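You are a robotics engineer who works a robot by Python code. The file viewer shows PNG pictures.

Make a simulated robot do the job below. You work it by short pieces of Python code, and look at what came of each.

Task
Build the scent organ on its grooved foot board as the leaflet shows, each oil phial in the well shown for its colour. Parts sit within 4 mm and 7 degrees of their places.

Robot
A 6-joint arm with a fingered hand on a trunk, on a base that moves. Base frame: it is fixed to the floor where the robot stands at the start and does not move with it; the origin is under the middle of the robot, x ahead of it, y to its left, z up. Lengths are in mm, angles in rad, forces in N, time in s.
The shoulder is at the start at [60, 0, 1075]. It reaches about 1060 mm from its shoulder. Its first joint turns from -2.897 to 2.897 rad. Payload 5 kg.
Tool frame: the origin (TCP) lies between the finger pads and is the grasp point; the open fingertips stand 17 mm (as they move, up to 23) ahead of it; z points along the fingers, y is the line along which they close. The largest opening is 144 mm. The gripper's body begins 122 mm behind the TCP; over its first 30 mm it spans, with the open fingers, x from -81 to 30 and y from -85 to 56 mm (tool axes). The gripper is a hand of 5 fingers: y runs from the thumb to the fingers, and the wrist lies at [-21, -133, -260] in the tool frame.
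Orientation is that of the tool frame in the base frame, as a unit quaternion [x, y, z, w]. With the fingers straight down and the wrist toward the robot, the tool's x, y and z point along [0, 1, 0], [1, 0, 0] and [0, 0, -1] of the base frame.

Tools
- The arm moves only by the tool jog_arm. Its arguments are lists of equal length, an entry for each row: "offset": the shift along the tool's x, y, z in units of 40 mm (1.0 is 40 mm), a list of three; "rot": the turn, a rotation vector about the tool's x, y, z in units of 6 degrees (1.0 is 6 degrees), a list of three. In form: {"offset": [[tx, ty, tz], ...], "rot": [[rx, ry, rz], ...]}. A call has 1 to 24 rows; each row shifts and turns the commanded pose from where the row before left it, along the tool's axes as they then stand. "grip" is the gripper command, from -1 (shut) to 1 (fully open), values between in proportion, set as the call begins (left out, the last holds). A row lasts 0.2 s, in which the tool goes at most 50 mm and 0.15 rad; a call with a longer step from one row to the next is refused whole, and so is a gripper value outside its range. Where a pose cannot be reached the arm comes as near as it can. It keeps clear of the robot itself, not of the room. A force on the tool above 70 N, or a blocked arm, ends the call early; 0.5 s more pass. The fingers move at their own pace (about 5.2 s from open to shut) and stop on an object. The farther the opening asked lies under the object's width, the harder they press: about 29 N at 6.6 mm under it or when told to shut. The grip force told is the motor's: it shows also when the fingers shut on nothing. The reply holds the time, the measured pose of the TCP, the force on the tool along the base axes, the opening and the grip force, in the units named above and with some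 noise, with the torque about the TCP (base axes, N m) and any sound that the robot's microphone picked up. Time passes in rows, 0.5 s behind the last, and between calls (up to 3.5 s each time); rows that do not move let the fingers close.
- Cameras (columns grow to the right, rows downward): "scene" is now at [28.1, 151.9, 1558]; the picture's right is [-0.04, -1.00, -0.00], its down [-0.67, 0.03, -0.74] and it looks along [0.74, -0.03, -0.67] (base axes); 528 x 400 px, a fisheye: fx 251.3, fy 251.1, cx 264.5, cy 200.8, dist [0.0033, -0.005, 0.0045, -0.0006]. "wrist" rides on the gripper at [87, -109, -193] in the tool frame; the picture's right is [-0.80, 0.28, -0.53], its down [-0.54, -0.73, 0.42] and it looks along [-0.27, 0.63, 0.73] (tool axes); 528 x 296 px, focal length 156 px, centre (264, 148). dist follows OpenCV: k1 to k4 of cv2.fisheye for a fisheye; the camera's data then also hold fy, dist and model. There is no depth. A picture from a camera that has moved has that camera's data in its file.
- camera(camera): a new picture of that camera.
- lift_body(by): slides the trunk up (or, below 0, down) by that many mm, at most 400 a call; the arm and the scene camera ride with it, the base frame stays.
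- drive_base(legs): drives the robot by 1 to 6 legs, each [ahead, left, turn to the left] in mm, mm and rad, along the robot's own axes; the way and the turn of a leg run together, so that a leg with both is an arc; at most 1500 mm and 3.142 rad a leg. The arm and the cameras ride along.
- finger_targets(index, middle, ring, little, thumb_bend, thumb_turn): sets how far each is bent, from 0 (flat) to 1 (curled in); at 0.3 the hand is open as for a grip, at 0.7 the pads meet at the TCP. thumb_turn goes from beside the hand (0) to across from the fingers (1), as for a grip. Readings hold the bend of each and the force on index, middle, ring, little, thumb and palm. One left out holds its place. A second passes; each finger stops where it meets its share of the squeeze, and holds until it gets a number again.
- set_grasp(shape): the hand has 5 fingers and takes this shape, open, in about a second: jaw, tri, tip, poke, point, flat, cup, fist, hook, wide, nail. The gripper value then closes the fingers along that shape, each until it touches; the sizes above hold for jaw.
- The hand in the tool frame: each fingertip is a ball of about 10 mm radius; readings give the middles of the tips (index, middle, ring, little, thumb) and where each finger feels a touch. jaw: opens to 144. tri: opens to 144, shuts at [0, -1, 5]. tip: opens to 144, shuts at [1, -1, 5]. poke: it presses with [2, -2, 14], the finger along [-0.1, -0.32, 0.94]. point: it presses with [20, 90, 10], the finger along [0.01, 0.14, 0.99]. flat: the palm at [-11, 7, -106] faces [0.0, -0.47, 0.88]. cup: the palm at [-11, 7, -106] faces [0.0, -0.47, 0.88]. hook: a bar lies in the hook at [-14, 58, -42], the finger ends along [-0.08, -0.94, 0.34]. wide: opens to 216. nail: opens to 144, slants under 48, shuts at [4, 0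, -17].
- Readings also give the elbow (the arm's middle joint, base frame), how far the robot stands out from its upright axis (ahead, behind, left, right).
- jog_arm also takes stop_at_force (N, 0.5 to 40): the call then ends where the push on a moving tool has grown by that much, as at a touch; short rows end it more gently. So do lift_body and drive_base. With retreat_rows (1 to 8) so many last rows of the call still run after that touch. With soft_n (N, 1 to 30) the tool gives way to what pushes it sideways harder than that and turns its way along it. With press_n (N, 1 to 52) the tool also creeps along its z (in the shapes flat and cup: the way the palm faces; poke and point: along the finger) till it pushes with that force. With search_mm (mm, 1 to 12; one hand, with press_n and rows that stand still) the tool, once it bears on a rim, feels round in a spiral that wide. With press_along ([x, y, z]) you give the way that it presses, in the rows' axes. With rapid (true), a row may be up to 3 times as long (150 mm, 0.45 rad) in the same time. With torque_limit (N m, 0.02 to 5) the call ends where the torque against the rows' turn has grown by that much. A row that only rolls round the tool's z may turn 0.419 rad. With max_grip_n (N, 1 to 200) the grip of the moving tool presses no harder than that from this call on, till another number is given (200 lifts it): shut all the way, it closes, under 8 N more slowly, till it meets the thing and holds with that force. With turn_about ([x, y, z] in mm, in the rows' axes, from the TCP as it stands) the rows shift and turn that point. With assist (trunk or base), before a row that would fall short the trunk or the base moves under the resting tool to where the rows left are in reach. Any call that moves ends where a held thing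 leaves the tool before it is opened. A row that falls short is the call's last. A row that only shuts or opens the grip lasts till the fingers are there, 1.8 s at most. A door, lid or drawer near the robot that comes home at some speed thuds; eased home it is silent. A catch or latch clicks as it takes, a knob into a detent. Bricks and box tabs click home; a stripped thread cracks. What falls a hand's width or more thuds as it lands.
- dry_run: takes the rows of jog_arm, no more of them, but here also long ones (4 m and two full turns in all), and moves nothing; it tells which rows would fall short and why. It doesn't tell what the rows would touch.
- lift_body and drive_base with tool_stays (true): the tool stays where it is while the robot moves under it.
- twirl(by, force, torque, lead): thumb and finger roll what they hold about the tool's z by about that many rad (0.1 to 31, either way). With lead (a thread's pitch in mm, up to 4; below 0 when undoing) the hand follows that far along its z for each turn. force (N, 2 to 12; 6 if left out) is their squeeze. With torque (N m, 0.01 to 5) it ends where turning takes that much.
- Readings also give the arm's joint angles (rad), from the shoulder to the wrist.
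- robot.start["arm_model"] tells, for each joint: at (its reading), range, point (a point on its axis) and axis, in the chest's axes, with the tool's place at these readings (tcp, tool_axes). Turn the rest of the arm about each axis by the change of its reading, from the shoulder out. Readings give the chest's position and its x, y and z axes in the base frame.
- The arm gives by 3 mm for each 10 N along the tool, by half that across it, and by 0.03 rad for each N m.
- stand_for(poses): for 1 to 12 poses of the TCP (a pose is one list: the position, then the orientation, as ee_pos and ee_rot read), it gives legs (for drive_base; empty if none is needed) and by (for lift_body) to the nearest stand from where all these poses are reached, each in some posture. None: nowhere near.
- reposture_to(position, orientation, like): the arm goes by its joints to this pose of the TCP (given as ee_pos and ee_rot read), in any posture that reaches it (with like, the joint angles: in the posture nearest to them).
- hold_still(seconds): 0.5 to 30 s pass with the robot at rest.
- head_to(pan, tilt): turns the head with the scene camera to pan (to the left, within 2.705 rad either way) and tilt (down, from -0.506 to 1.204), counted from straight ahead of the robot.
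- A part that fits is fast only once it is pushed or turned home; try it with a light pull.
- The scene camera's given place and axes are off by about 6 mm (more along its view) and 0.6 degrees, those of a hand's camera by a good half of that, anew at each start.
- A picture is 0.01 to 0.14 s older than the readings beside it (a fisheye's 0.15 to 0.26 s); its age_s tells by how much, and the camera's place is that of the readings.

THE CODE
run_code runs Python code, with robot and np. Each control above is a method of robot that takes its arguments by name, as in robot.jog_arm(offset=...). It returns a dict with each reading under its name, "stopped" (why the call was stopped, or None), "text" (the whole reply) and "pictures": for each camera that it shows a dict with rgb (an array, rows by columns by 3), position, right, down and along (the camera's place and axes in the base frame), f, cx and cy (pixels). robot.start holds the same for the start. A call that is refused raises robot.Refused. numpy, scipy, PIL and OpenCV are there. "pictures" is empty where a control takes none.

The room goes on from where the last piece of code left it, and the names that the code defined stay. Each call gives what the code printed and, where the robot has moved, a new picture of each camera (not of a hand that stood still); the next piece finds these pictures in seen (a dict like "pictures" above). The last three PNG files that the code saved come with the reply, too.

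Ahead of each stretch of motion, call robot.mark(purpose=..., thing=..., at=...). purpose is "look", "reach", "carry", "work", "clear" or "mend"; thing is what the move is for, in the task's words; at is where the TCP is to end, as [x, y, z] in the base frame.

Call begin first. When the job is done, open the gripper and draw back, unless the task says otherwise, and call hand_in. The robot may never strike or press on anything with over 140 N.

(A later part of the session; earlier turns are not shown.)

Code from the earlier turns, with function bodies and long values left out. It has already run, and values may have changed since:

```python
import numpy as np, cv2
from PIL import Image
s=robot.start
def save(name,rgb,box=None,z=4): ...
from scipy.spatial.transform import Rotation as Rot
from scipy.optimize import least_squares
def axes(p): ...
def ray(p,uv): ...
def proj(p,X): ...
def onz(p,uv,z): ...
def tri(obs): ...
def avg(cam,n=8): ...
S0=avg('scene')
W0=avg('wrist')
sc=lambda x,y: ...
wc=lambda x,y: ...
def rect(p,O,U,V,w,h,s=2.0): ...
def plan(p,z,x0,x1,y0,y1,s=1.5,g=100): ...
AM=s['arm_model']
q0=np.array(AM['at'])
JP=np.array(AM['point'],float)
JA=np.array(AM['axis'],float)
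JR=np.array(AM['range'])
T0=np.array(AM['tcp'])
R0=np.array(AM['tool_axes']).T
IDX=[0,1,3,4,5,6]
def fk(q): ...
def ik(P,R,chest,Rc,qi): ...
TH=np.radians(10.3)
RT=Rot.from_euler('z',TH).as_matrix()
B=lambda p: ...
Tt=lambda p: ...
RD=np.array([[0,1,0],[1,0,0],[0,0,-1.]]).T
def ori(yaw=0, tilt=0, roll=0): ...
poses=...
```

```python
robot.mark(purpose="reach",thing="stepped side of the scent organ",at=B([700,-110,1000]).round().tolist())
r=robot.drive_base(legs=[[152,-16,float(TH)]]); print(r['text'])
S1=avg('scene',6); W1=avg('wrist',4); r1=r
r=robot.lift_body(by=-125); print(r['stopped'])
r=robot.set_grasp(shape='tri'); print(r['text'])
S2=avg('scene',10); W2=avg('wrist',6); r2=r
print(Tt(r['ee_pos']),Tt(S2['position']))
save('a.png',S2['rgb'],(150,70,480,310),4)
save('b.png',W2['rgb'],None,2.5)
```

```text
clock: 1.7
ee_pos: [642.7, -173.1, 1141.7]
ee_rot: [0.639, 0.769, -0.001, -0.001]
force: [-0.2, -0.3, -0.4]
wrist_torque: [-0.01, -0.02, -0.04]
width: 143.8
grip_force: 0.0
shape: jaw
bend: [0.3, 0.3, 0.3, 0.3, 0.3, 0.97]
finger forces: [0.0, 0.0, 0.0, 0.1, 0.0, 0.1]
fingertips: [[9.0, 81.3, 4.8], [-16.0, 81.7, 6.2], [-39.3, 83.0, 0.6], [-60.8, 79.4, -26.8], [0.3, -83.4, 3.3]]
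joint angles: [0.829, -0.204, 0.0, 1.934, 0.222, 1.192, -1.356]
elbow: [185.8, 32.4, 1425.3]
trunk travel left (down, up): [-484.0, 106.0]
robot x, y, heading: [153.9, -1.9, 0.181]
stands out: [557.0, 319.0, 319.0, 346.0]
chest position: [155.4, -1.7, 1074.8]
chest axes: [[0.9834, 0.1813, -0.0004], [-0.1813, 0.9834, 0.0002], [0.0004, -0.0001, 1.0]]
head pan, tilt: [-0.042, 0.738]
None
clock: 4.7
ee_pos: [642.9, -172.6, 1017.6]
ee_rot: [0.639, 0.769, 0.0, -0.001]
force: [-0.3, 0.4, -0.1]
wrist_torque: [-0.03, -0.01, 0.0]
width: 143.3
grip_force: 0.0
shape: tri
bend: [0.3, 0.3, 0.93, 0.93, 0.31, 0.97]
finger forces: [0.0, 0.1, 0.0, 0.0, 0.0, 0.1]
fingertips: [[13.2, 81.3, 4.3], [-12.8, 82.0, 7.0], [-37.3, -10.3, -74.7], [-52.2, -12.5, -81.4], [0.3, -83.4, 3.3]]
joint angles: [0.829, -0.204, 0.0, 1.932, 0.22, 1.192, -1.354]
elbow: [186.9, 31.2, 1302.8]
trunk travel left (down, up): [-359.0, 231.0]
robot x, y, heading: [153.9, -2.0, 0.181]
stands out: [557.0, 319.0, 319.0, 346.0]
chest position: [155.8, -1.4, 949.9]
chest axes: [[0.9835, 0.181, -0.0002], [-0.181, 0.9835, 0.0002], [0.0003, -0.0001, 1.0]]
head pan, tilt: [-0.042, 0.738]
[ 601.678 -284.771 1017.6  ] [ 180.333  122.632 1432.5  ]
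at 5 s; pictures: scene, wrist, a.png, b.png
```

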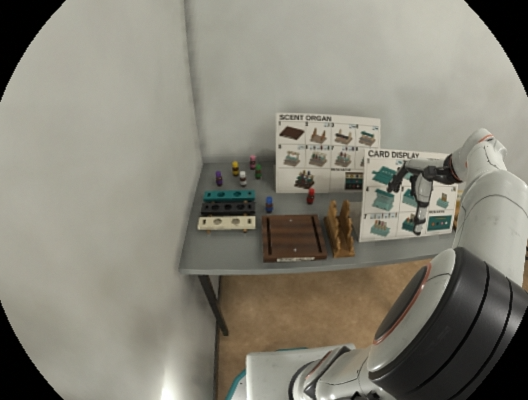

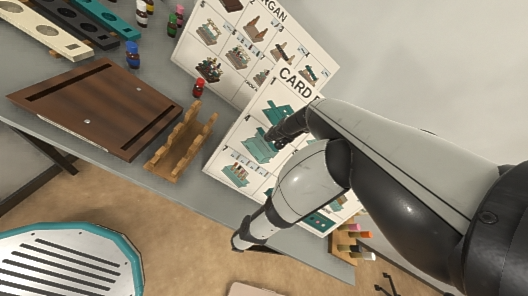

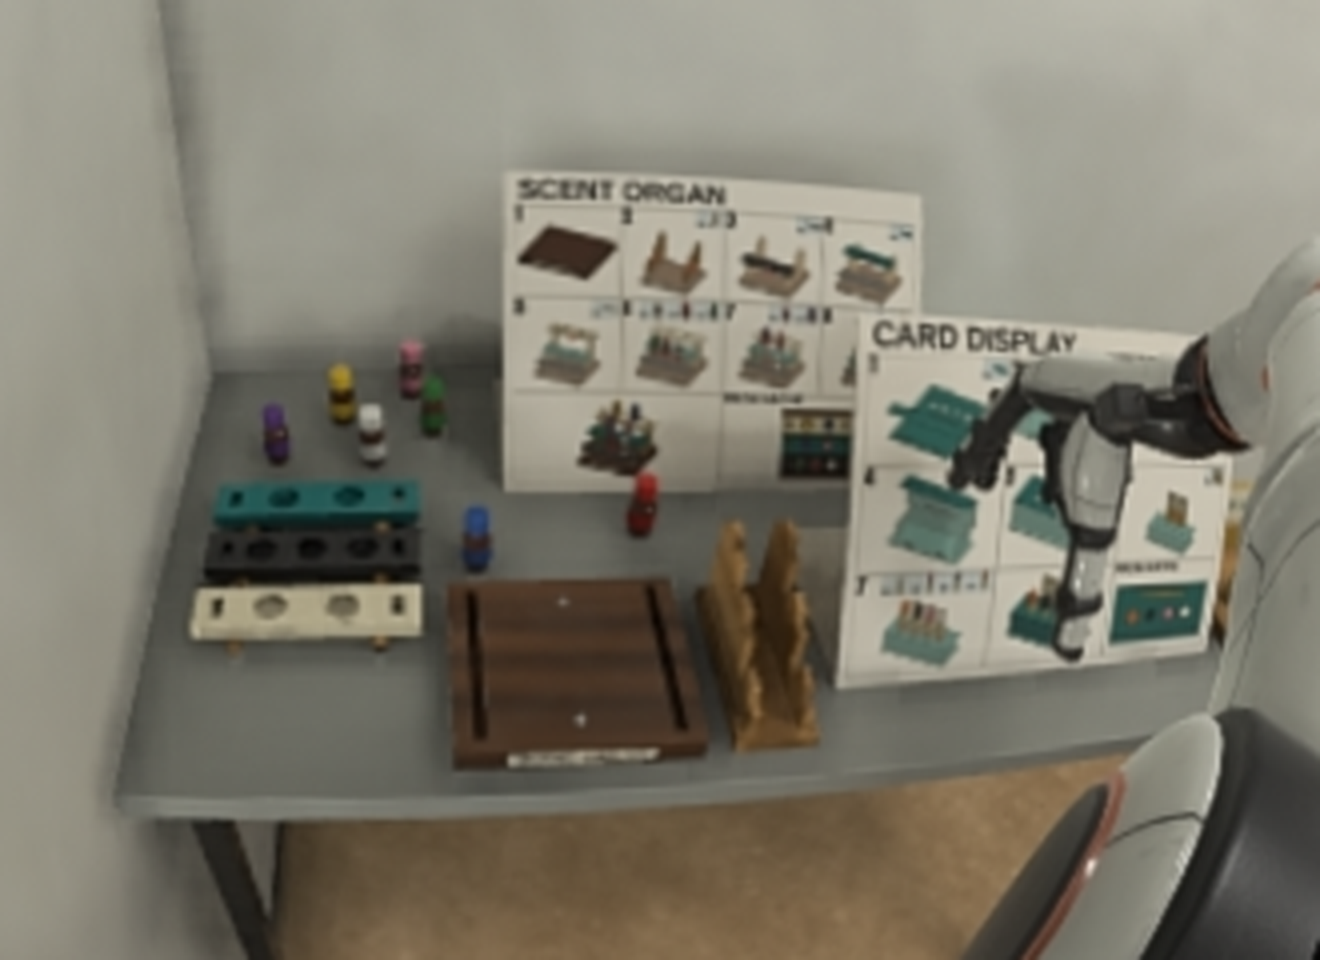

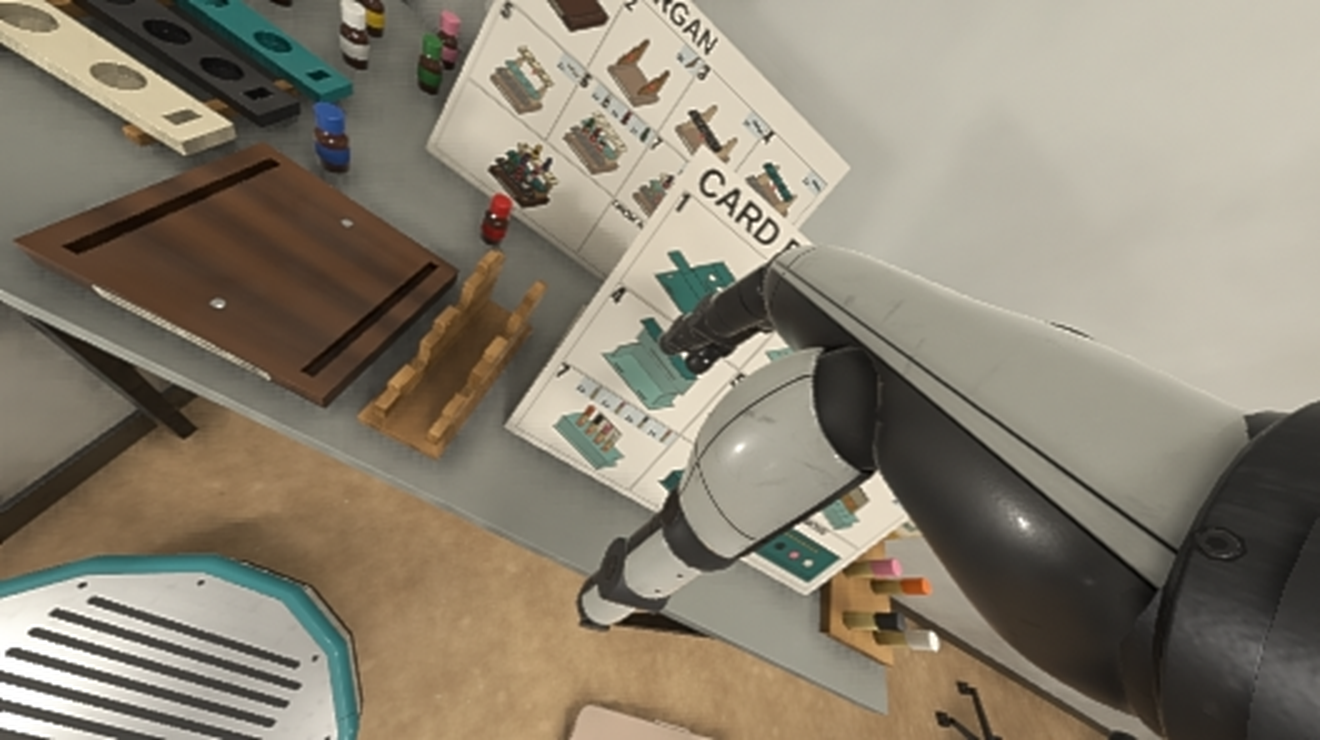

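```python
from scipy.spatial.transform import Slerp
from scipy.interpolate import PchipInterpolator
G=lambda w: float(np.clip(-1+2*w/144,-1,1))
def pose(r): return np.array(r['ee_pos'],float),Rot.from_quat(r['ee_rot']).as_matrix()
ST={'p':pose(r2)[0],'R':pose(r2)[1],'r':r2}
def sync(r=None):
    r=r or ST['r']; ST['p'],ST['R']=pose(r)
def mkpath(wps,step=40,astep=0.13,blend=25,ease=True,n=None):
    P=[ST['p']]+[B(p) for p,_ in wps]; Rs=[ST['R']]
    for _,R in wps: Rs.append(Rs[-1] if R is None else R)
    P=np.array(P); rot=Rot.from_matrix(np.array(Rs))
    L=[max(np.linalg.norm(P[i+1]-P[i])/step,(rot[i].inv()*rot[i+1]).magnitude()/astep,1e-3) for i in range(len(wps))]
    t=np.r_[0,np.cumsum(L)]; sl=Slerp(t,rot)
    lin=lambda x: np.array([np.interp(x,t,P[:,k]) for k in range(3)])
    def pos(x):
        for i in range(1,len(t)-1):
            h=min(blend/step,L[i-1]/2,L[i]/2)
            if abs(x-t[i])<h:
                a=(x-t[i]+h)/(2*h); return (1-a)**2*lin(t[i]-h)+2*a*(1-a)*P[i]+a*a*lin(t[i]+h)
        return lin(x)
    if n is None: n=int(np.ceil(t[-1]+(1.0 if ease else 0)-1e-6))
    n=max(n,1); w=np.ones(n)
    if ease and n>2: w[0]=w[-1]=.5
    xs=np.minimum(np.cumsum(w)/w.sum()*t[-1],t[-1])
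    return [(pos(x),sl(x).as_matrix()) for x in xs]
def rows(path):
    p,R=ST['p'],ST['R']; off=[];ro=[]
    for p2,R2 in path:
        off.append((R.T@(p2-p)/40).tolist()); ro.append((Rot.from_matrix(R.T@R2).as_rotvec()/np.radians(6)).tolist()); p,R=p2,R2
    return off,ro
def eul(R):
    M=RT.T@R; z=M[:,2]; x=M[:,0]
    a=Rot.from_matrix(RD.T@M).as_euler('ZXY',degrees=True); return np.array([-a[0],-a[1],a[2]])
def rep(r):
    p,R=pose(r)
    print('t',r['clock'],'TCP',Tt(p).round(1),'ypr',eul(R).round(2),'cmd',Tt(ST['p']).round(1),'F',Tt(r['force']).round(1),'T',Tt(r['wrist_torque']).round(2),'w',r['width'],'gf',r['grip_force'],'stop',r['stopped'])
    print('   ff',r['finger forces'],'tips',[r['fingertips'][i] for i in (0,1,4)],'q',r['joint angles'])
    known=('clock','ee_pos','ee_rot','force','wrist_torque','width','grip_force','shape','bend','finger forces','fingertips','joint angles','elbow','trunk travel','robot x','stands out','chest','head pan')
    for l in r['text'].split('\n'):
        if not l.startswith(known): print('   >',l)
def check(path):
    r=ST['r']; q=np.array(r['joint angles']); ch=np.array(r['chest position']); Rc=np.array(r['chest axes']).T
    for p,R in path:
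        q2,e,pts=ik(p,R,ch,Rc,q); print(Tt(p).round(),eul(R).round(),q2.round(2),'dq',np.abs(q2-q).max().round(2),'e',round(e,1),'wr',Tt(pts[5]).round()); q=q2
def go(wps,still=0,step=40,astep=.13,blend=25,ease=True,n=None,**kw):
    path=mkpath(wps,step,astep,blend,ease,n) if wps else []
    off,ro=rows(path); off+=[[0,0,0]]*still; ro+=[[0,0,0]]*still
    assert len(off)<=24,len(off)
    r=robot.jog_arm(offset=off,rot=ro,**kw); ST['r']=r
    if path: ST['p'],ST['R']=path[-1]
    rep(r)
    if r['stopped'] or 'press_n' in kw or 'soft_n' in kw: sync(r)
    return r
V={'S0':S0,'W0':W0,'S1':S1,'W1':W1,'S2':S2,'W2':W2}; RD_={'0':s,'1':r1,'2':r2}
def snap(k,n=6):
    V['S'+k]=avg('scene',n); V['W'+k]=avg('wrist',n); RD_[k]=ST['r']
wp=[([625,-150,1005],ori(-42))]
check(mkpath(wp))
r=go(wp,grip=G(36)); snap('3')
save('a.png',V['W3']['rgb'],None,2.5)
```

```text
[ 604. -274. 1017.] [-3. -0.  0.] [ 0.79 -0.24  0.    1.97  0.2   1.13 -1.24] dq 0.12 e 0.0 wr [ 470. -288. 1277.]
[ 608. -251. 1014.] [-10.  -0.   0.] [ 0.7  -0.31  0.    2.04  0.12  1.03 -0.97] dq 0.27 e 0.0 wr [ 473. -248. 1275.]
[ 611. -229. 1012.] [-17.  -0.   0.] [ 0.6  -0.37  0.    2.09 -0.01  0.95 -0.66] dq 0.31 e 0.0 wr [ 478. -209. 1273.]
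[ 615. -206. 1010.] [-24.  -0.   0.] [ 0.48 -0.41  0.    2.12 -0.19  0.91 -0.32] dq 0.34 e 0.0 wr [ 485. -171. 1271.]
[ 619. -184. 1008.] [-31.  -0.   0.] [ 0.35 -0.43  0.    2.14 -0.41  0.93  0.03] dq 0.34 e 0.0 wr [ 494. -132. 1268.]
[ 623. -161. 1006.] [-38.  -0.   0.] [ 0.22 -0.43  0.    2.15 -0.62  1.    0.34] dq 0.31 e 0.0 wr [ 505.  -95. 1266.]
[ 625. -150. 1005.] [-42.  -0.   0.] [ 0.16 -0.42  0.    2.14 -0.71  1.05  0.47] dq 0.14 e 0.0 wr [ 512.  -77. 1265.]
t 6.6 TCP [ 624.6 -150.2 1004.1] ypr [-42.15   0.26  -0.01] cmd [ 625. -150. 1005.] F [-0.1  0.1  0.3] T [-0.    0.03  0.03] w 43.9 gf 0.1 stop None
   ff [0.0, 0.0, 0.0, 0.0, 0.1, 0.0] tips [[11.8, 28.8, 5.8], [-13.8, 29.5, 5.5], [-0.4, -34.6, 3.9]] q [0.161, -0.424, 0.0, 2.147, -0.719, 1.052, 0.478]
   > joints allow a turn about the tool's z of: [2.269, -2.443]
at 7 s; pictures: scene, wrist, a.png
```

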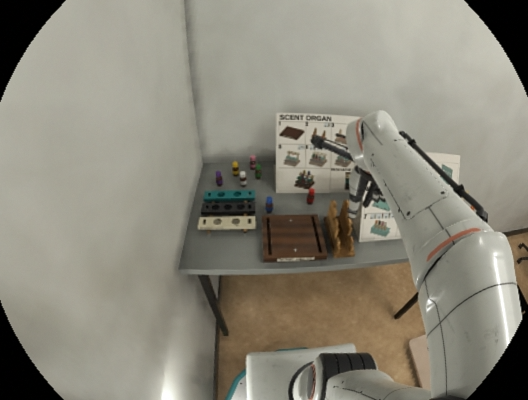

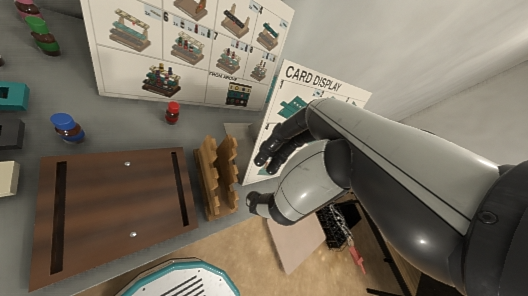

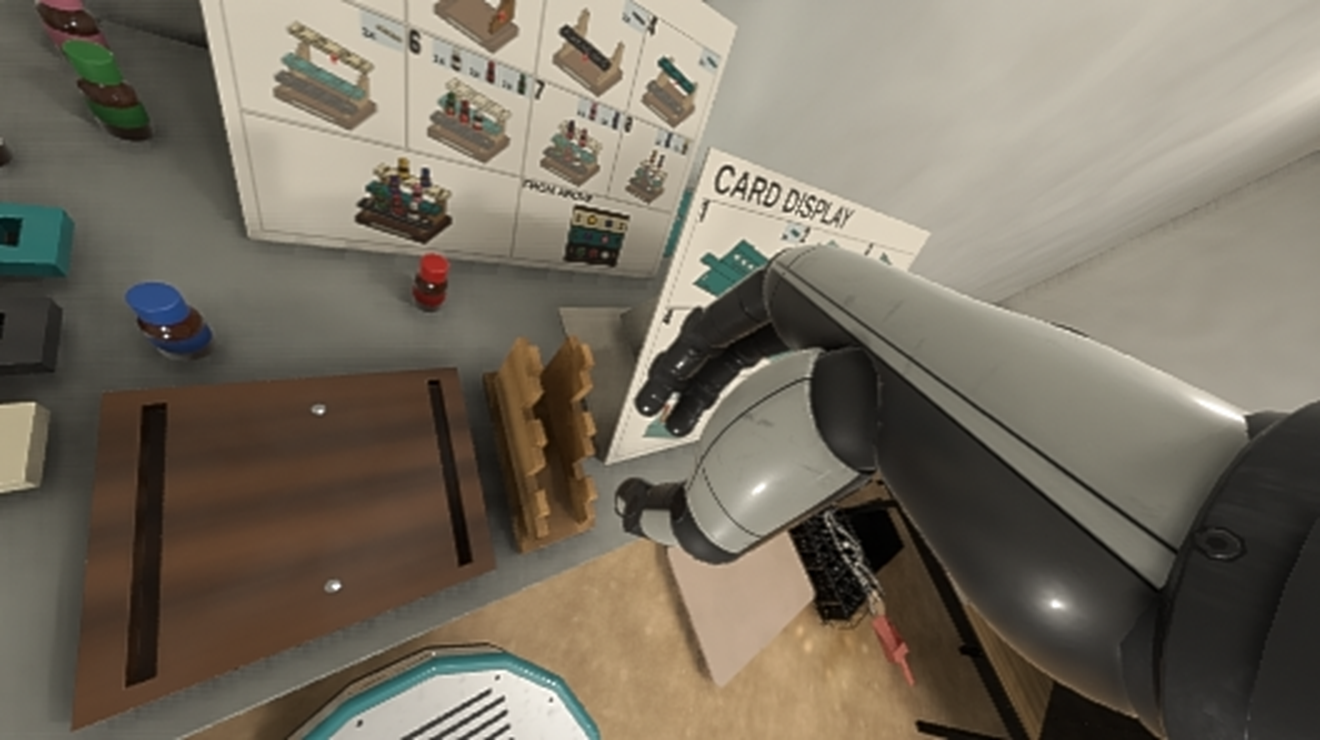

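```python
W3=V['W3']
px=lambda x,y,z=2.5,o=(0,0):(o[0]+x/z-.5,o[1]+y/z-.5)
BL,e=tri([(W3,px(248,239)),(W2,px(427,148)),(S2,px(504,492,4,(150,70)))]);print(Tt(BL),e)
TR,e=tri([(W3,px(737,24)),(W2,px(850,168)),(S2,px(920,194,4,(150,70)))]);print(Tt(TR),e)
bl,tr=Tt(BL),Tt(TR); up=np.array([tr[0]-bl[0],0,tr[2]-bl[2]]); H=np.linalg.norm(up); up/=H; Wd=bl[1]-tr[1]; print(H,Wd)
def leaf(p,name,s=3): Image.fromarray(rect(p,B(bl+up*H),B([0,-1,0]),B(-up),Wd,H,s)).save(name)
leaf(W3,'a.png'); leaf(W2,'b.png')
save('c.png',W3['rgb'],(160,120,270,240),9)
```

```text
[910.274  50.056 816.269] [3.6255901435792612, 4.716801486861012, 5.094035556819162]
[1031.414 -367.576 1089.125] [4.988584750027624, 6.1243832270816085, 9.142232835243354]
298.53901988768087 417.63208618908556
at 7 s; pictures: a.png, b.png, c.png
```

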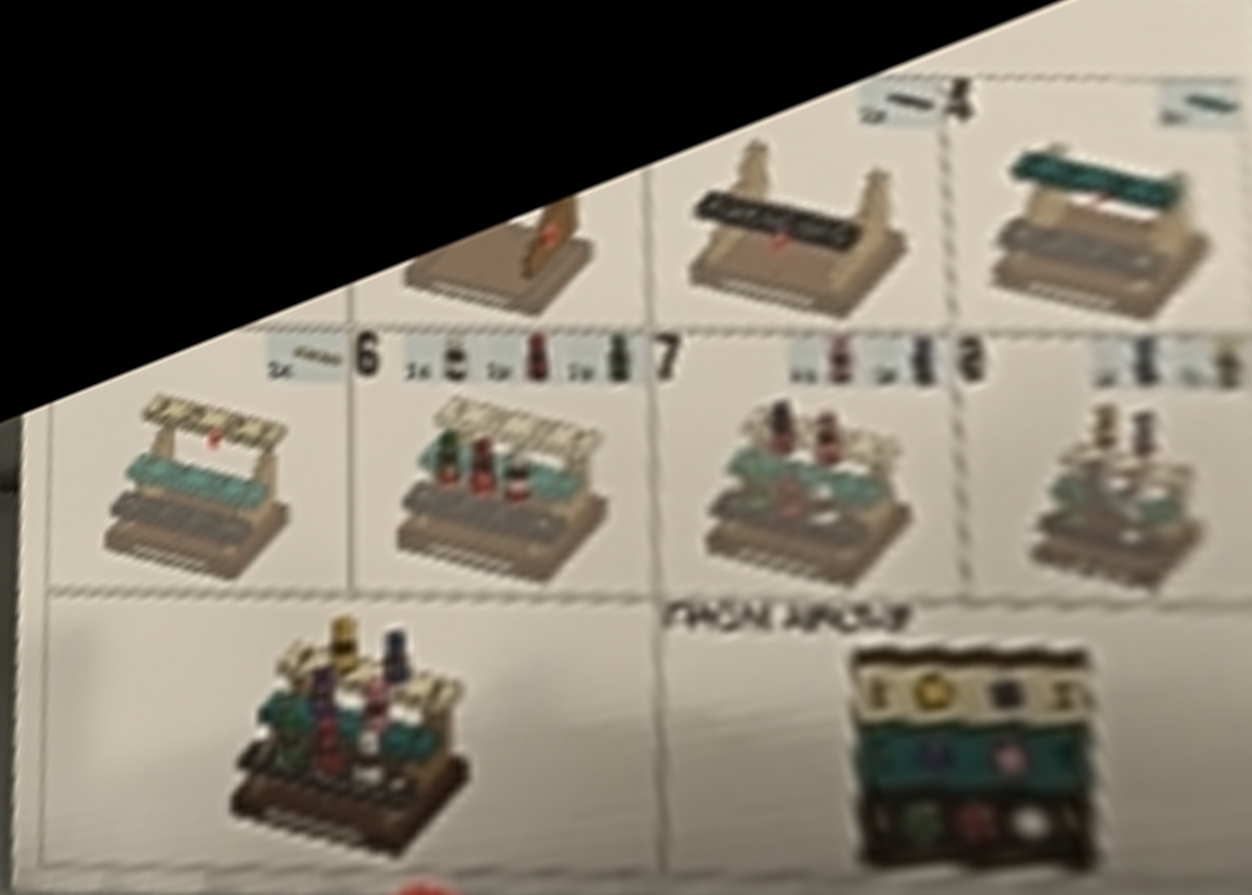

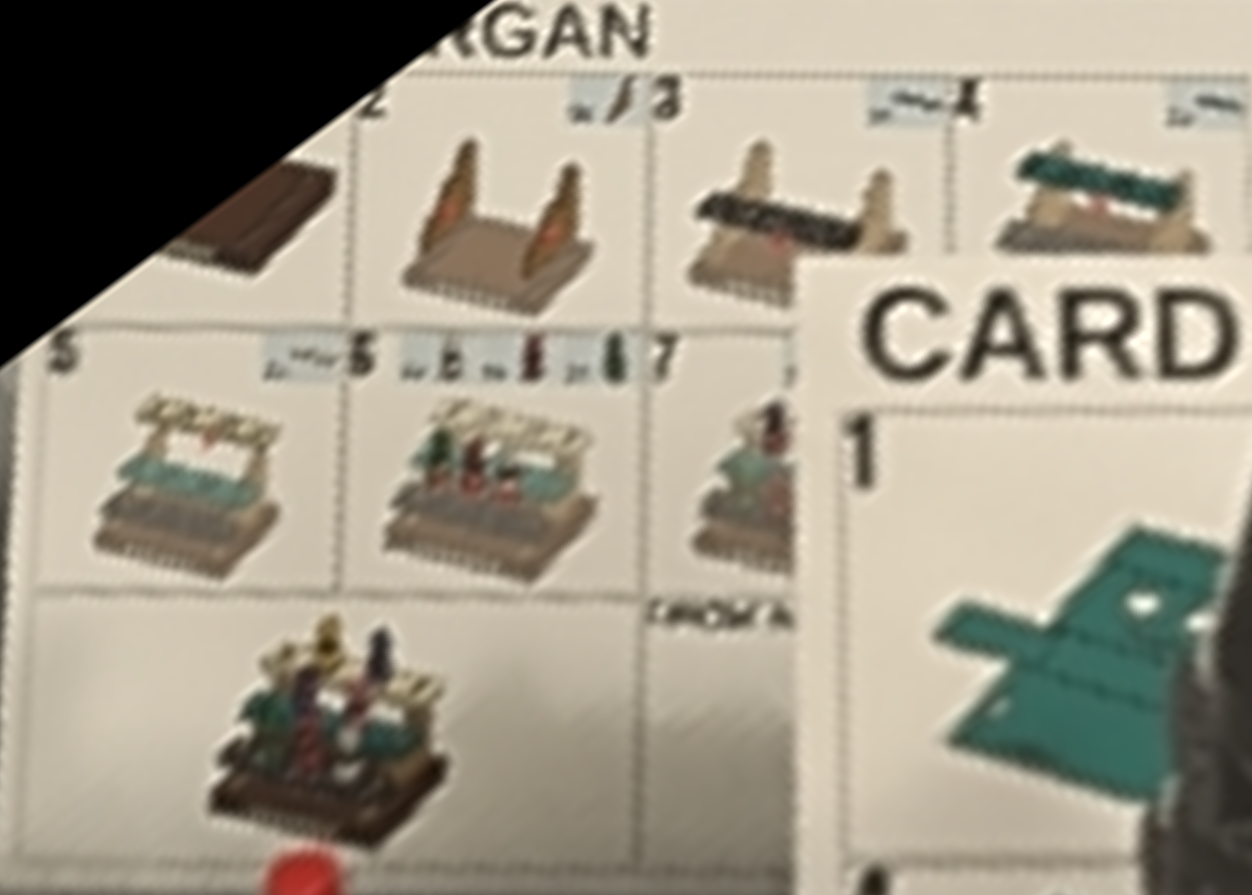

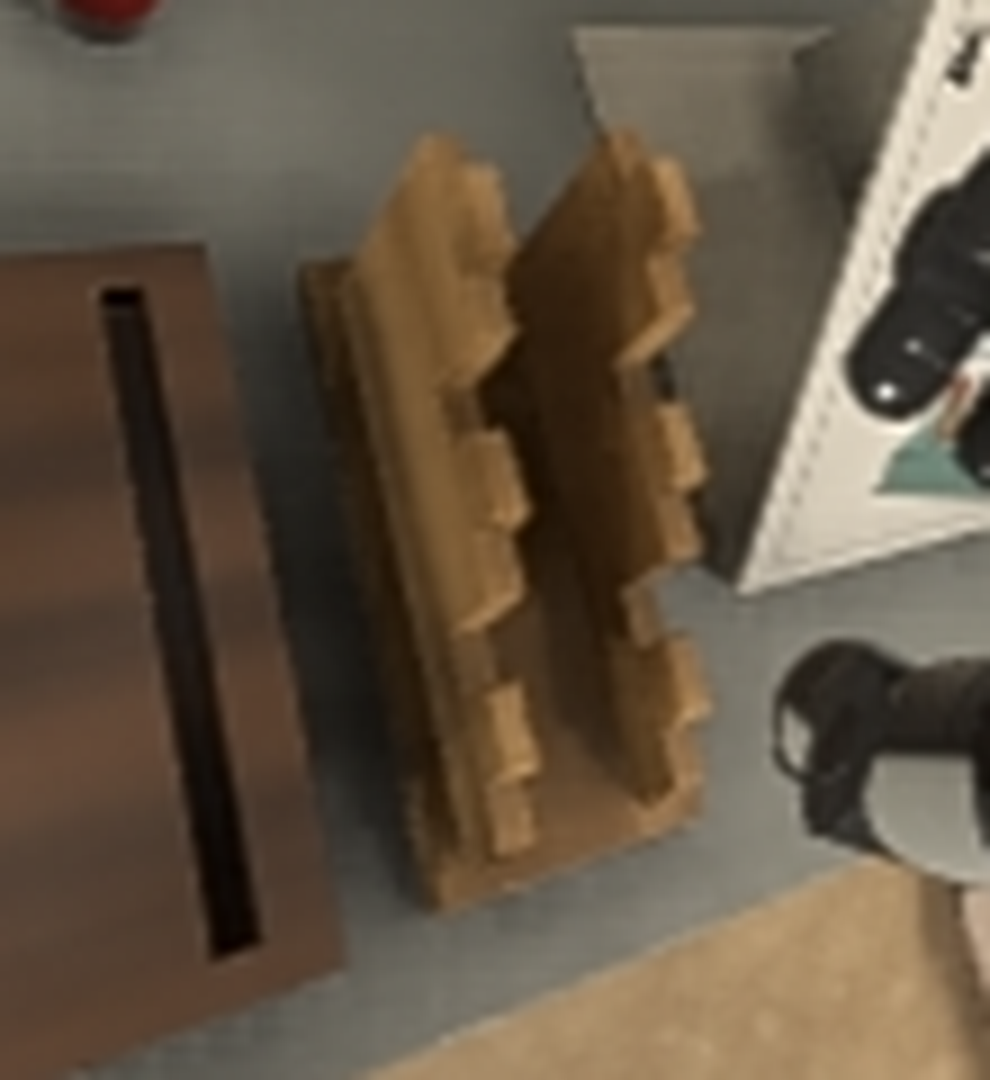

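```python
z3=lambda x,y:px(x,y,9,(160,120)); s2=lambda x,y:px(x,y,4,(150,70))
for k,a,b in [('L3',(487,200),(490,258)),('L2',(500,475),(446,313)),('L1',(510,730),(402,378)),('R3',(672,197),(535,290)),('R2',(680,447),(495,347)),('R1',(683,678),(453,410)),('bBR',(205,243),(458,272)),('bFR',(343,970),(324,404)),('gRb',(120,288),(436,265)),('gRf',(235,950),(308,371)),('cardBL',(738,597),(504,426))]:
    X,e=tri([(W3,z3(*a)),(W2,px(*b))]); print(k,Tt(X).round(1),np.round(e,1))
for k,a,b in [('scrB',(319,409),(347,222)),('scrF',(333,586),(217,303)),('bBL',(104,393),(262,143)),('bFL',(73,729),(14,241)),('gLb',(154,404),(274,161)),('gLf',(141,683),(68,249)),('cardTL',(710,149),(703,149))]:
    X,e=tri([(W3,px(*a)),(W2,px(*b))]); print(k,Tt(X).round(1),np.round(e,1))
save('a.png',W2['rgb'],(130,90,230,190),10)
save('b.png',W1['rgb'],None,2.5)
```

```text
L3 [ 726.6 -121.4  935.8] [1.3 1.3]
L2 [ 675.  -120.4  908.9] [1.1 1.1]
L1 [ 625.9 -122.2  872.5] [1.8 1.8]
R3 [ 725.4 -164.7  935.1] [0.9 0.9]
R2 [ 674.9 -165.1  904.4] [1.2 1.2]
R1 [ 625.7 -167.   868. ] [2.6 2.6]
bBR [761.2 -85.2 848.4] [1.9 1.9]
bFR [590.5 -86.9 840. ] [1.4 1.4]
gRb [752.5 -66.2 847.9] [0.7 0.7]
gRf [602.4 -65.8 852.1] [0.7 0.7]
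cardBL [ 647.8 -208.2  831.7] [0.4 0.4]
scrB [734.7   7.9 853.7] [1. 1.]
scrF [615.8   8.  851.6] [1.5 1.5]
bBL [759.4 101.9 851. ] [1.7 1.7]
bFL [591.1 102.4 848.4] [1.4 1.4]
gLb [749.3  82.9 852.1] [1.7 1.7]
gLf [600.3  81.7 853.2] [1.2 1.2]
cardTL [ 799.3 -211.5 1087.3] [0.5 0.5]
at 7 s; pictures: a.png, b.png
```

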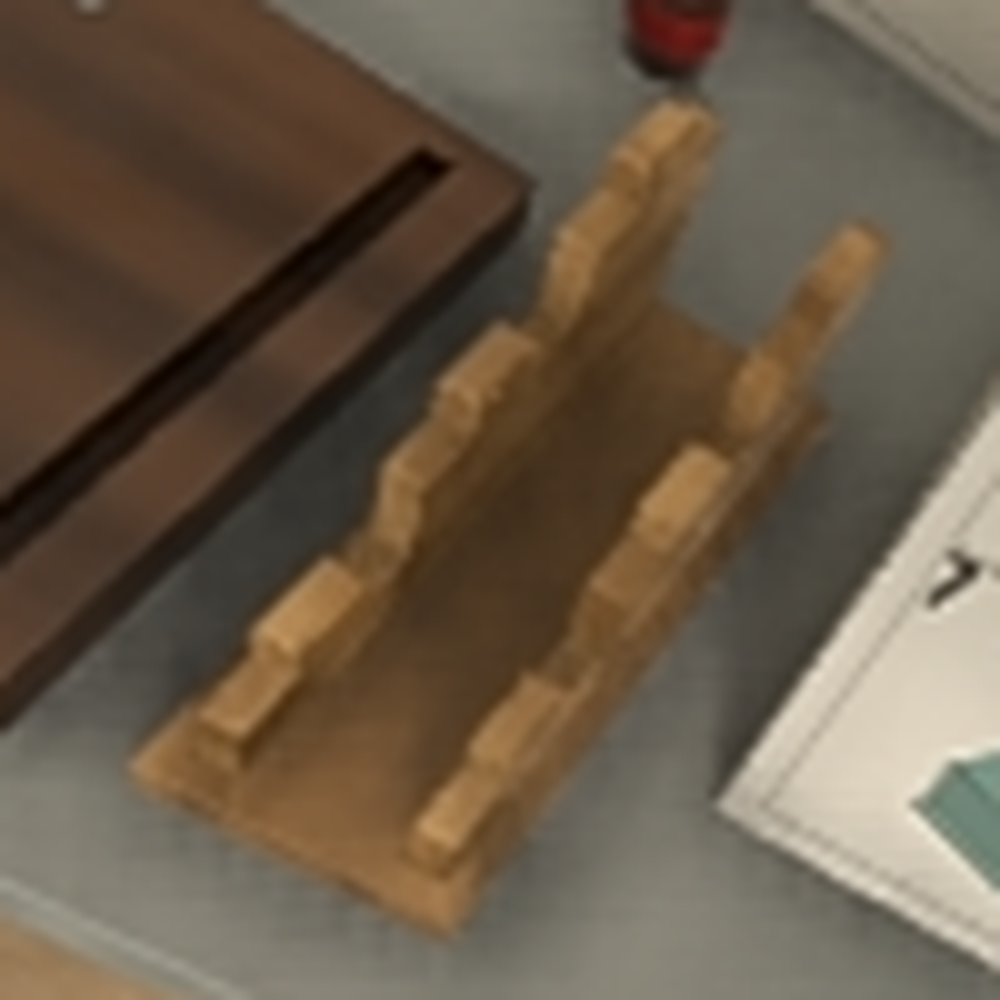

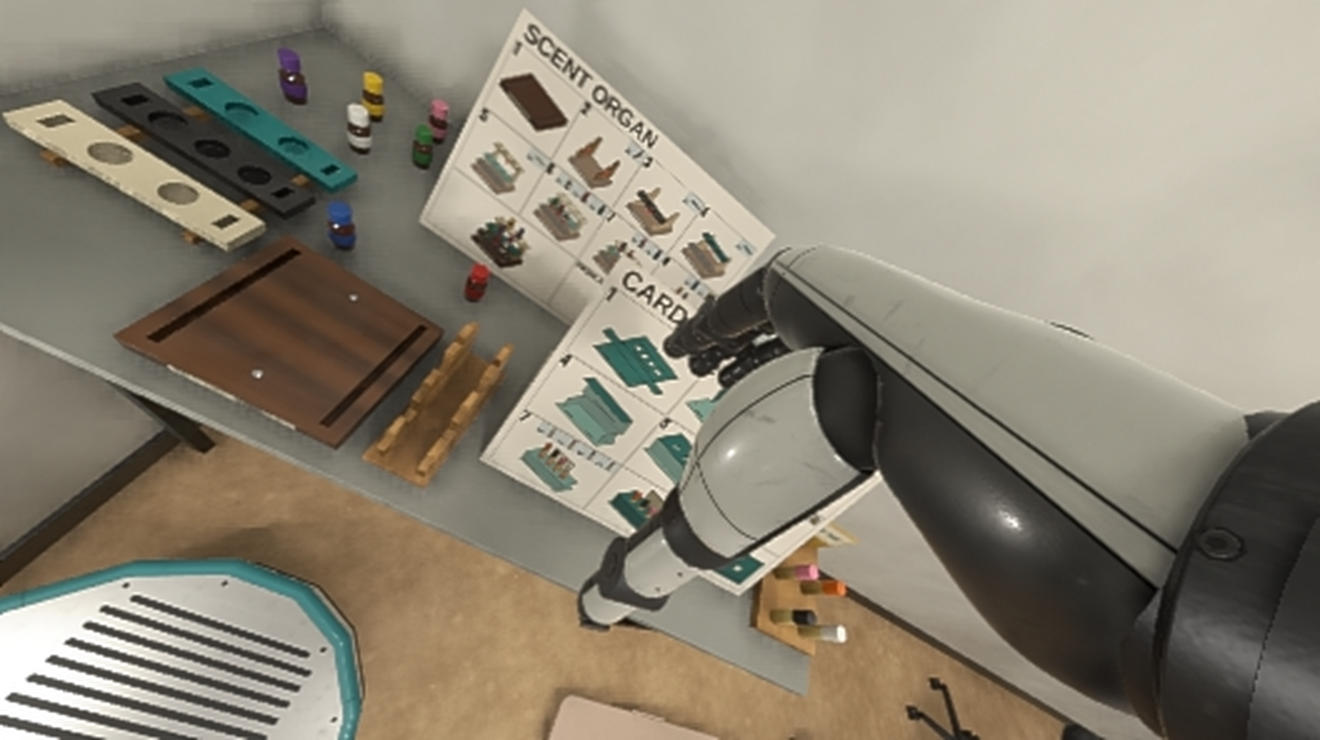

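```python
for k in '0123':
    p,R=pose(RD_[k]); w=V['W'+k]; print(k,R.T@(w['position']-p),Rot.from_matrix(R.T@axes(w)).as_rotvec())
robot.mark(purpose="reach",thing="first stepped side",at=B([675,-121,890]).round().tolist())
wp=[([672,-116,965],ori(-90))]
r=go(wp,grip=G(26)); snap('4')
save('a.png',V['W4']['rgb'],None,2.5)
save('b.png',V['S4']['rgb'],(240,110,400,280),6)
```

```text
0 [  85.346 -109.221 -194.4  ] [-0.611  0.8    2.482]
1 [  86.484 -110.172 -193.168] [-0.613  0.801  2.484]
2 [  86.45  -108.91  -193.128] [-0.617  0.801  2.484]
3 [  86.223 -109.105 -193.506] [-0.61   0.802  2.481]
t 8.8 TCP [ 673.7 -116.1  964.7] ypr [-90.09   0.45  -0.15] cmd [ 672. -116.  965.] F [-0.   0.4 -1.2] T [0.04 0.03 0.01] w 25.5 gf 0.0 stop None
   ff [0.0, 0.0, 0.0, 0.0, 0.1, 0.0] tips [[13.7, 22.7, 5.1], [-13.3, 23.3, 5.7], [0.4, -23.5, 3.9]] q [-0.105, -0.005, 0.0, 1.866, -1.169, 1.686, 1.319]
   > joints allow a turn about the tool's z of: [2.618, -3.316]
at 9 s; pictures: scene, wrist, a.png, b.png
```

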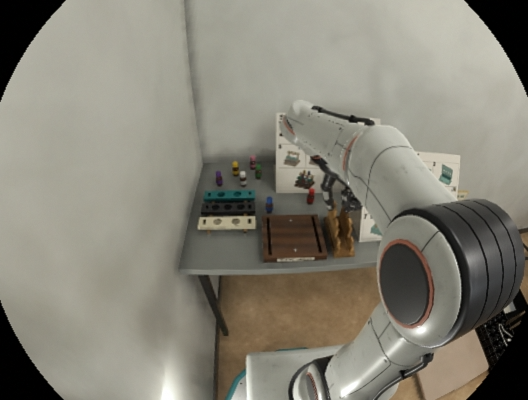

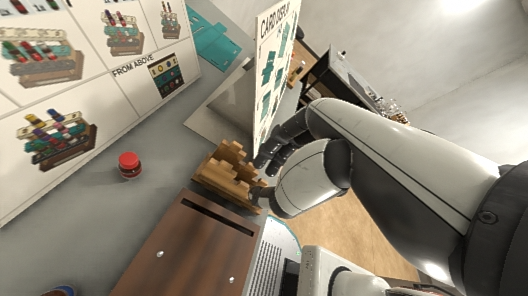

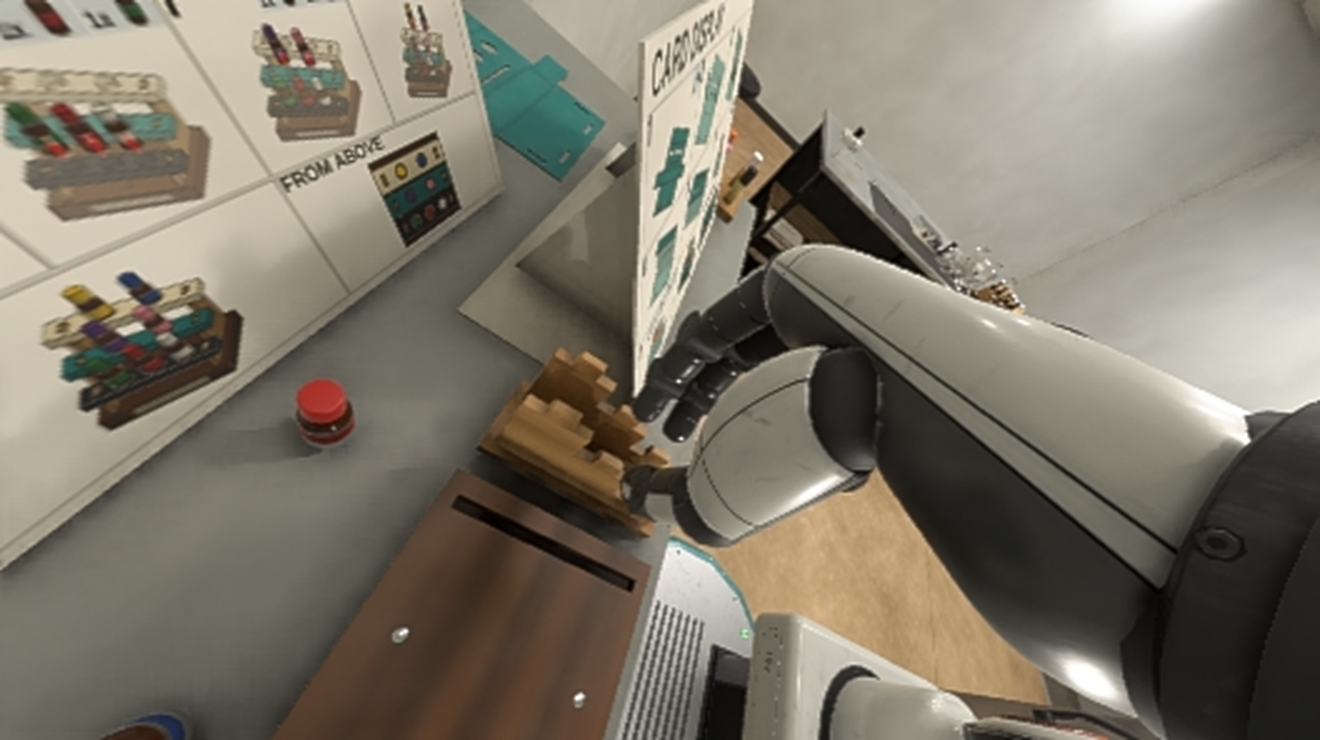

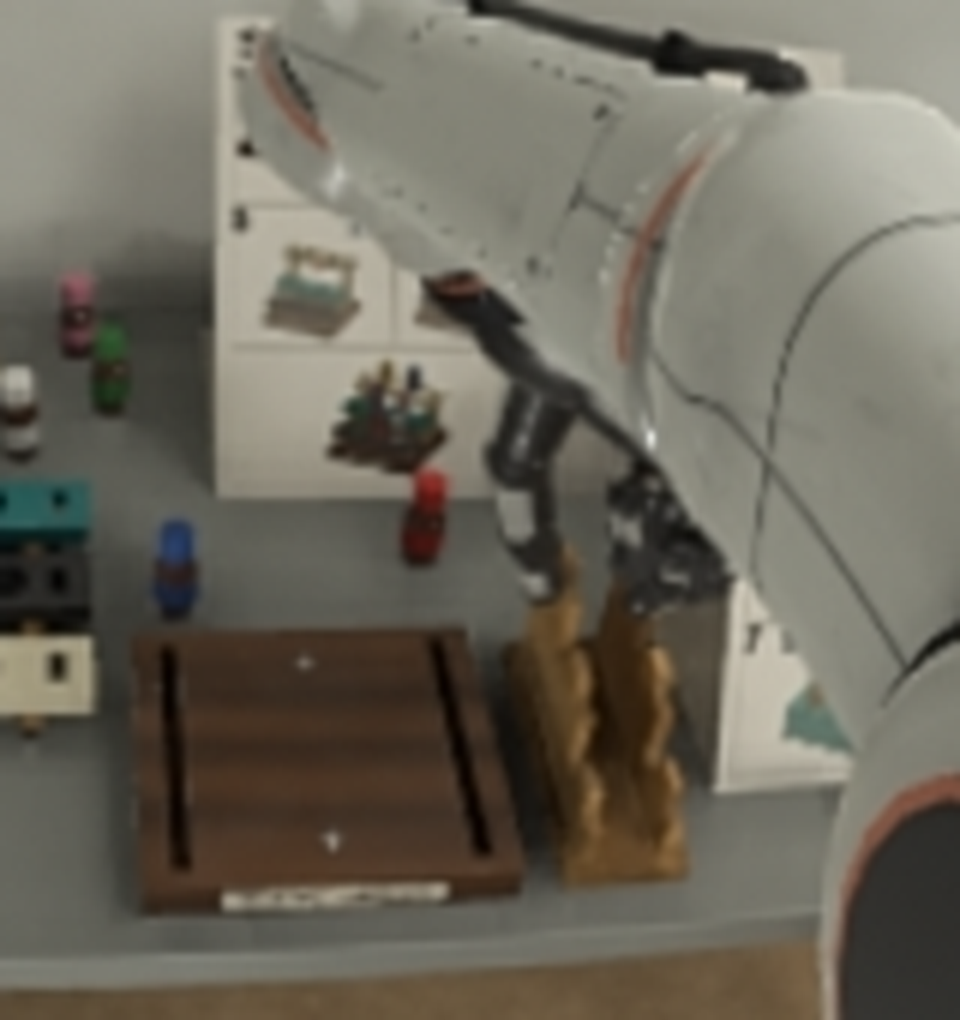

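```python
for k in '01234': print(k,V['S'+k]['position'],V['S'+k]['along'],RD_[k]['chest position'],RD_[k]['robot x, y, heading'])
def blob(p,uv,r=4):
    g=p['rgbf'][...,2]; x,y=int(round(uv[0])),int(round(uv[1])); w=g[y-r:y+r+1,x-r:x+r+1]; b=np.median(w); w=np.clip(w-b-10,0,70)
    yy,xx=np.mgrid[y-r:y+r+1,x-r:x+r+1]; return ((w*xx).sum()/w.sum(),(w*yy).sum()/w.sum())
s4=lambda x,y:px(x,y,6,(240,110))
OBS={
'scrB':{'W1':blob(V['W1'],px(353,297)),'W2':blob(W2,px(347,222)),'W3':blob(W3,px(319,409),6),'W4':blob(V['W4'],px(400,635),6),'S2':blob(S2,s2(563,601),3),'W0':blob(W0,wc(570,297)),'S0':blob(S0,sc(467,536),3)},
'scrF':{'W1':blob(V['W1'],px(257,373)),'W2':blob(W2,px(217,303),6),'W3':blob(W3,px(333,586),6),'W4':blob(V['W4'],px(579,700),6),'S2':blob(S2,s2(580,719),3),'W0':blob(W0,wc(473,390)),'S0':blob(S0,sc(502,652),3)},
'bBR':{'W1':px(444,331),'W2':px(535,182,10,(130,90)),'W3':z3(205,243),'W4':px(458,469),'S2':s4(466,630),'W0':wc(703,343)},
'bFL':{'W1':px(114,336),'W2':px(14,241),'W3':px(73,729),'W0':wc(272,340)},
'bBL':{'W1':px(289,235),'W2':px(262,143),'W3':px(104,393),'S2':s4(134,633),'W0':wc(455,213)},
'gRb':{'W1':px(426,325),'W2':px(437,158,10,(130,90)),'W3':z3(120,288),'W4':px(455,499),'S2':s4(436,637)},
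'gRf':{'W1':px(325,423),'W2':px(308,371),'W3':z3(235,950),'W4':px(633,585),'S2':s4(484,855)},
'gLb':{'W1':px(297,249),'W2':px(274,161),'W3':px(154,404),'S2':s4(169,647)},
'gLf':{'W1':px(155,338),'W2':px(68,249),'W3':px(141,683),'S2':s4(181,868)},
'cardTL':{'W1':px(628,259),'W2':px(703,149),'W3':px(710,149),'W4':px(643,42),'S2':s2(859,314),'W0':wc(946,177),'S0':sc(738,202)},
'cardBL':{'W1':px(480,459),'W2':px(504,426),'W3':z3(738,597),'W4':px(636,396),'S2':s4(715,791),'W0':wc(790,512),'S0':sc(759,588)},
'leafBL':{'W1':px(419,220),'W2':px(427,148),'W3':px(248,239),'S2':s4(218,497),'W0':wc(630,199),'S0':sc(393,430)},
'leafTR':{'W1':px(776,236),'W2':px(850,168),'W3':px(737,24),'S2':s2(920,194),'W0':wc(1146,180),'S0':sc(803,66)},
'leafBR':{'W3':px(655,277),'W4':px(504,189)},
}
def corr(p,d,extra=None):
    # d: translation(3, cam frame), rotation(3, cam frame, mrad), focal permille
    A=axes(p); q=dict(p); pos=np.array(p['position'])+A@d[:3]; A=A@Rot.from_rotvec(np.array(d[3:6])/1000).as_matrix()
    if extra is not None:
        pos=pos+extra[:3]; A=Rot.from_rotvec(np.array(extra[3:6])/1000).as_matrix()@A
    q['position']=pos; q['right'],q['down'],q['along']=A.T; q['f']=p['f']*(1+d[6]/1000)
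    if 'fy' in p: q['fy']=p['fy']*(1+d[6]/1000)
    q['cx']=p['cx']+d[7]; q['cy']=p['cy']+d[8]
    return q
names=list(OBS); vs=['W0','W1','W2','W3','W4','S0','S2']
X0=np.array([tri([(V[v],uv) for v,uv in OBS[n].items()])[0] for n in names])
def unpack(x): return x[:9],x[9:18],x[18:18+6*len(vs)].reshape(-1,6),x[18+6*len(vs):].reshape(-1,3)
def res(x):
    dw,ds,ex,X=unpack(x); C={v:corr(V[v],dw if v[0]=='W' else ds,ex[i]) for i,v in enumerate(vs)}; o=[]
    for n,P in zip(names,X):
        for v,uv in OBS[n].items(): o.append((proj(C[v],P)[0]-uv)/.35)
    o+=[(dw-[0,0,0,0,0,0,0,-.5,-.5])/[3,3,4,6,6,6,3,.5,.5],(ds-[0,0,0,0,0,0,0,-.5,-.5])/[6,6,9,10,10,10,3,.5,.5],(ex/[.3,.3,.3,.7,.7,.7]).ravel()]
    return np.concatenate(o)
sol=least_squares(res,np.r_[np.zeros(18+6*len(vs)),X0.ravel()],loss='soft_l1')
dw,ds,ex,X=unpack(sol.x); sd=np.sqrt(np.diag(np.linalg.inv(sol.jac.T@sol.jac)))
print(dw,sd[:9]);print(ds,sd[9:18]);print(ex);print(np.sqrt(np.mean(sol.fun**2)))
for n,P,e in zip(names,X,unpack(sd)[3]): print(n,Tt(P).round(1),e.round(1))
```

```text
0 [  28.1  151.9 1558. ] [ 0.739 -0.031 -0.673] [-0.3, -0.7, 1075.2] [1.3, -1.9, 0.0]
1 [ 155.6  152.9 1558. ] [ 0.733  0.103 -0.673] [155.4, -1.7, 1074.8] [153.9, -1.9, 0.181]
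2 [ 155.5  152.9 1432.5] [ 0.733  0.103 -0.673] [155.8, -1.4, 949.9] [153.9, -2.0, 0.181]
3 [ 155.3  153.4 1432.5] [ 0.733  0.103 -0.672] [155.7, -1.0, 949.9] [153.9, -2.0, 0.181]
4 [ 156.   153.8 1432.4] [ 0.733  0.103 -0.673] [156.3, -0.9, 948.8] [153.9, -2.0, 0.181]
[ 2.31   2.756  2.514  1.009  2.52  -3.313 -1.429 -0.41  -0.216] [2.478 2.131 3.338 2.957 3.085 3.146 2.905 0.407 0.444]
[ 10.636  -1.761  -7.503   6.649   0.628 -10.38   -0.627  -0.557  -0.471] [3.958 4.114 4.91  4.425 4.337 4.419 2.968 0.496 0.496]
[[-0.005  0.055  0.059  0.27  -0.057  0.168]
 [ 0.071  0.037 -0.037 -0.367 -0.24   0.253]
 [-0.278 -0.038  0.107  0.009  0.194  0.112]
 [ 0.396 -0.249  0.115 -0.123 -0.506 -0.456]
 [-0.103  0.177 -0.383  0.51   0.167 -0.11 ]
 [ 0.002 -0.008 -0.022 -0.091  0.042  0.051]
 [-0.003 -0.006  0.029  0.072 -0.056 -0.029]]
1.9544081119655297
scrB [733.2   3.  850.4] [1.  1.2 4.7]
scrF [613.9   2.3 849.7] [1.1 1.2 4.6]
bBR [758.7 -90.4 849.2] [0.8 0.9 4.8]
bFL [588.9  96.5 847.3] [1.4 1.5 4.7]
bBL [757.2  95.9 850.5] [1.4 1.7 5. ]
gRb [749.1 -71.6 850.4] [0.9 1.  4.8]
gRf [600.7 -71.6 850.8] [1.  1.  4.7]
gLb [746.7  77.  852. ] [1.3 1.6 4.9]
gLf [598.6  76.1 851.8] [1.3 1.5 4.6]
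cardTL [ 796.3 -216.  1087.8] [1.  1.1 4.4]
cardBL [ 645.  -214.6  833.4] [1.1 0.9 5. ]
leafBL [897.1  38.9 831.1] [2.4 1.6 5.1]
leafTR [1043.2 -381.9 1089.9] [3.4 1.8 4.8]
leafBR [ 885.7 -370.2  839.5] [3.3 4.6 6.7]
at 9 s; pictures: none, as the robot has not moved
```

```python
from scipy.ndimage import map_coordinates, gaussian_filter
C={v:corr(V[v],dw if v[0]=='W' else ds,ex[i]) for i,v in enumerate(vs)}
for n,P in zip(names,X): print(n,{v:(proj(C[v],P)[0]-uv).round(1).tolist() for v,uv in OBS[n].items()})
def draw(p,segs=(),box=None,z=6,pts=(),balls=(),col=(0,255,0)):
    H,W=p['rgb'].shape[:2]; box=box or (0,0,W,H)
    im=np.array(Image.fromarray(p['rgb']).crop(box).resize((int((box[2]-box[0])*z),int((box[3]-box[1])*z)),Image.BICUBIC))
    f=lambda uv:np.clip((uv+.5-box[:2])*z-.5,-1e4,1e4)
    for a,b in segs:
        Xs=np.linspace(a,b,8)@RT.T
        if ((Xs-p['position'])@p['along']<10).any(): continue
        cv2.polylines(im,[(f(proj(p,Xs))*16).astype(np.int32)],False,col,1,cv2.LINE_AA,4)
    for a in pts:
        u=f(proj(p,B(a))[0]); cv2.circle(im,tuple((u*16).astype(int).tolist()),2*16,(255,0,255),-1,cv2.LINE_AA,4)
    for a,r_ in balls:
        c=B(a); d=c-p['position']; d/=np.linalg.norm(d); e1=np.cross(d,[1,0,0]); e1/=np.linalg.norm(e1); e2=np.cross(d,e1); t=np.linspace(0,2*np.pi,30)[:,None]
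        cv2.polylines(im,[(f(proj(p,c+r_*(np.cos(t)*e1+np.sin(t)*e2)))*16).astype(np.int32)],False,(0,255,255),1,cv2.LINE_AA,4)
    return im
def tips(r):
    p,R=pose(r); return [Tt(p+R@np.array(t)) for t in r['fingertips']]
def put(name,*ims):
    h=max(i.shape[0] for i in ims); Image.fromarray(np.hstack([np.pad(i,((0,h-i.shape[0]),(0,4),(0,0))) for i in ims])).save(name)
bl_=lambda k:[(t,10) for t in tips(RD_[k])]
put('a.png',draw(C['W4'],box=(185,90,365,230),z=7,balls=bl_('4')))
put('b.png',draw(corr(V['S4'],ds),box=(300,150,380,230),z=8,balls=bl_('4')),draw(C['S2'],box=(375,150,455,245),z=8,balls=bl_('2')))
put('c.png',draw(C['W2'],box=(205,90,365,260),z=6,balls=bl_('2')))
```

```text
scrB {'W1': [0.2, -0.1], 'W2': [-0.2, -0.0], 'W3': [-0.2, -0.3], 'W4': [0.1, -0.0], 'S2': [0.0, 0.1], 'W0': [-0.1, 0.2], 'S0': [0.2, 0.1]}
scrF {'W1': [0.3, -0.3], 'W2': [-0.2, 0.2], 'W3': [-0.2, 0.1], 'W4': [-0.0, -0.1], 'S2': [0.1, 0.0], 'W0': [0.1, -0.0], 'S0': [0.2, -0.1]}
bBR {'W1': [0.1, -0.5], 'W2': [-0.2, 0.1], 'W3': [-0.1, 0.1], 'W4': [0.1, -0.1], 'S2': [-0.4, -0.4], 'W0': [0.3, 0.4]}
bFL {'W1': [0.6, -0.1], 'W2': [0.0, 0.2], 'W3': [-0.0, 0.2], 'W0': [-0.1, -0.3]}
bBL {'W1': [-0.3, 0.1], 'W2': [0.3, -0.3], 'W3': [0.2, 0.0], 'S2': [-0.3, 0.4], 'W0': [-0.1, -0.2]}
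gRb {'W1': [-0.4, 0.3], 'W2': [0.3, -0.2], 'W3': [0.4, -0.3], 'W4': [0.0, 0.2], 'S2': [-0.2, 0.3]}
gRf {'W1': [0.1, 0.0], 'W2': [-0.2, 0.4], 'W3': [0.1, -0.5], 'W4': [-0.0, 0.4], 'S2': [-0.1, -0.3]}
gLb {'W1': [0.2, 0.3], 'W2': [0.1, -0.3], 'W3': [-0.0, 0.2], 'S2': [-0.2, -0.1]}
gLf {'W1': [-1.0, 0.5], 'W2': [0.0, 0.0], 'W3': [-0.1, -0.4], 'S2': [0.3, -0.1]}
cardTL {'W1': [-1.2, -1.3], 'W2': [0.3, -0.2], 'W3': [0.6, 0.0], 'W4': [-0.2, 0.2], 'S2': [0.5, -0.1], 'W0': [0.6, 0.1], 'S0': [-0.4, 1.9]}
cardBL {'W1': [-0.0, 0.0], 'W2': [-0.0, 0.6], 'W3': [0.6, -0.3], 'W4': [-0.5, 8.8], 'S2': [0.3, -0.1], 'W0': [-0.3, -0.5], 'S0': [0.0, -0.1]}
leafBL {'W1': [0.0, 0.2], 'W2': [-0.5, 0.1], 'W3': [0.3, -1.0], 'S2': [-0.1, -0.1], 'W0': [-0.5, 0.3], 'S0': [-0.0, -0.1]}
leafTR {'W1': [0.0, -0.4], 'W2': [0.1, 0.0], 'W3': [-0.2, 0.4], 'S2': [0.3, 0.3], 'W0': [0.0, -0.4], 'S0': [-0.1, -0.2]}
leafBR {'W3': [-0.2, 0.1], 'W4': [0.1, -0.2]}
at 9 s; pictures: a.png, b.png, c.png
```

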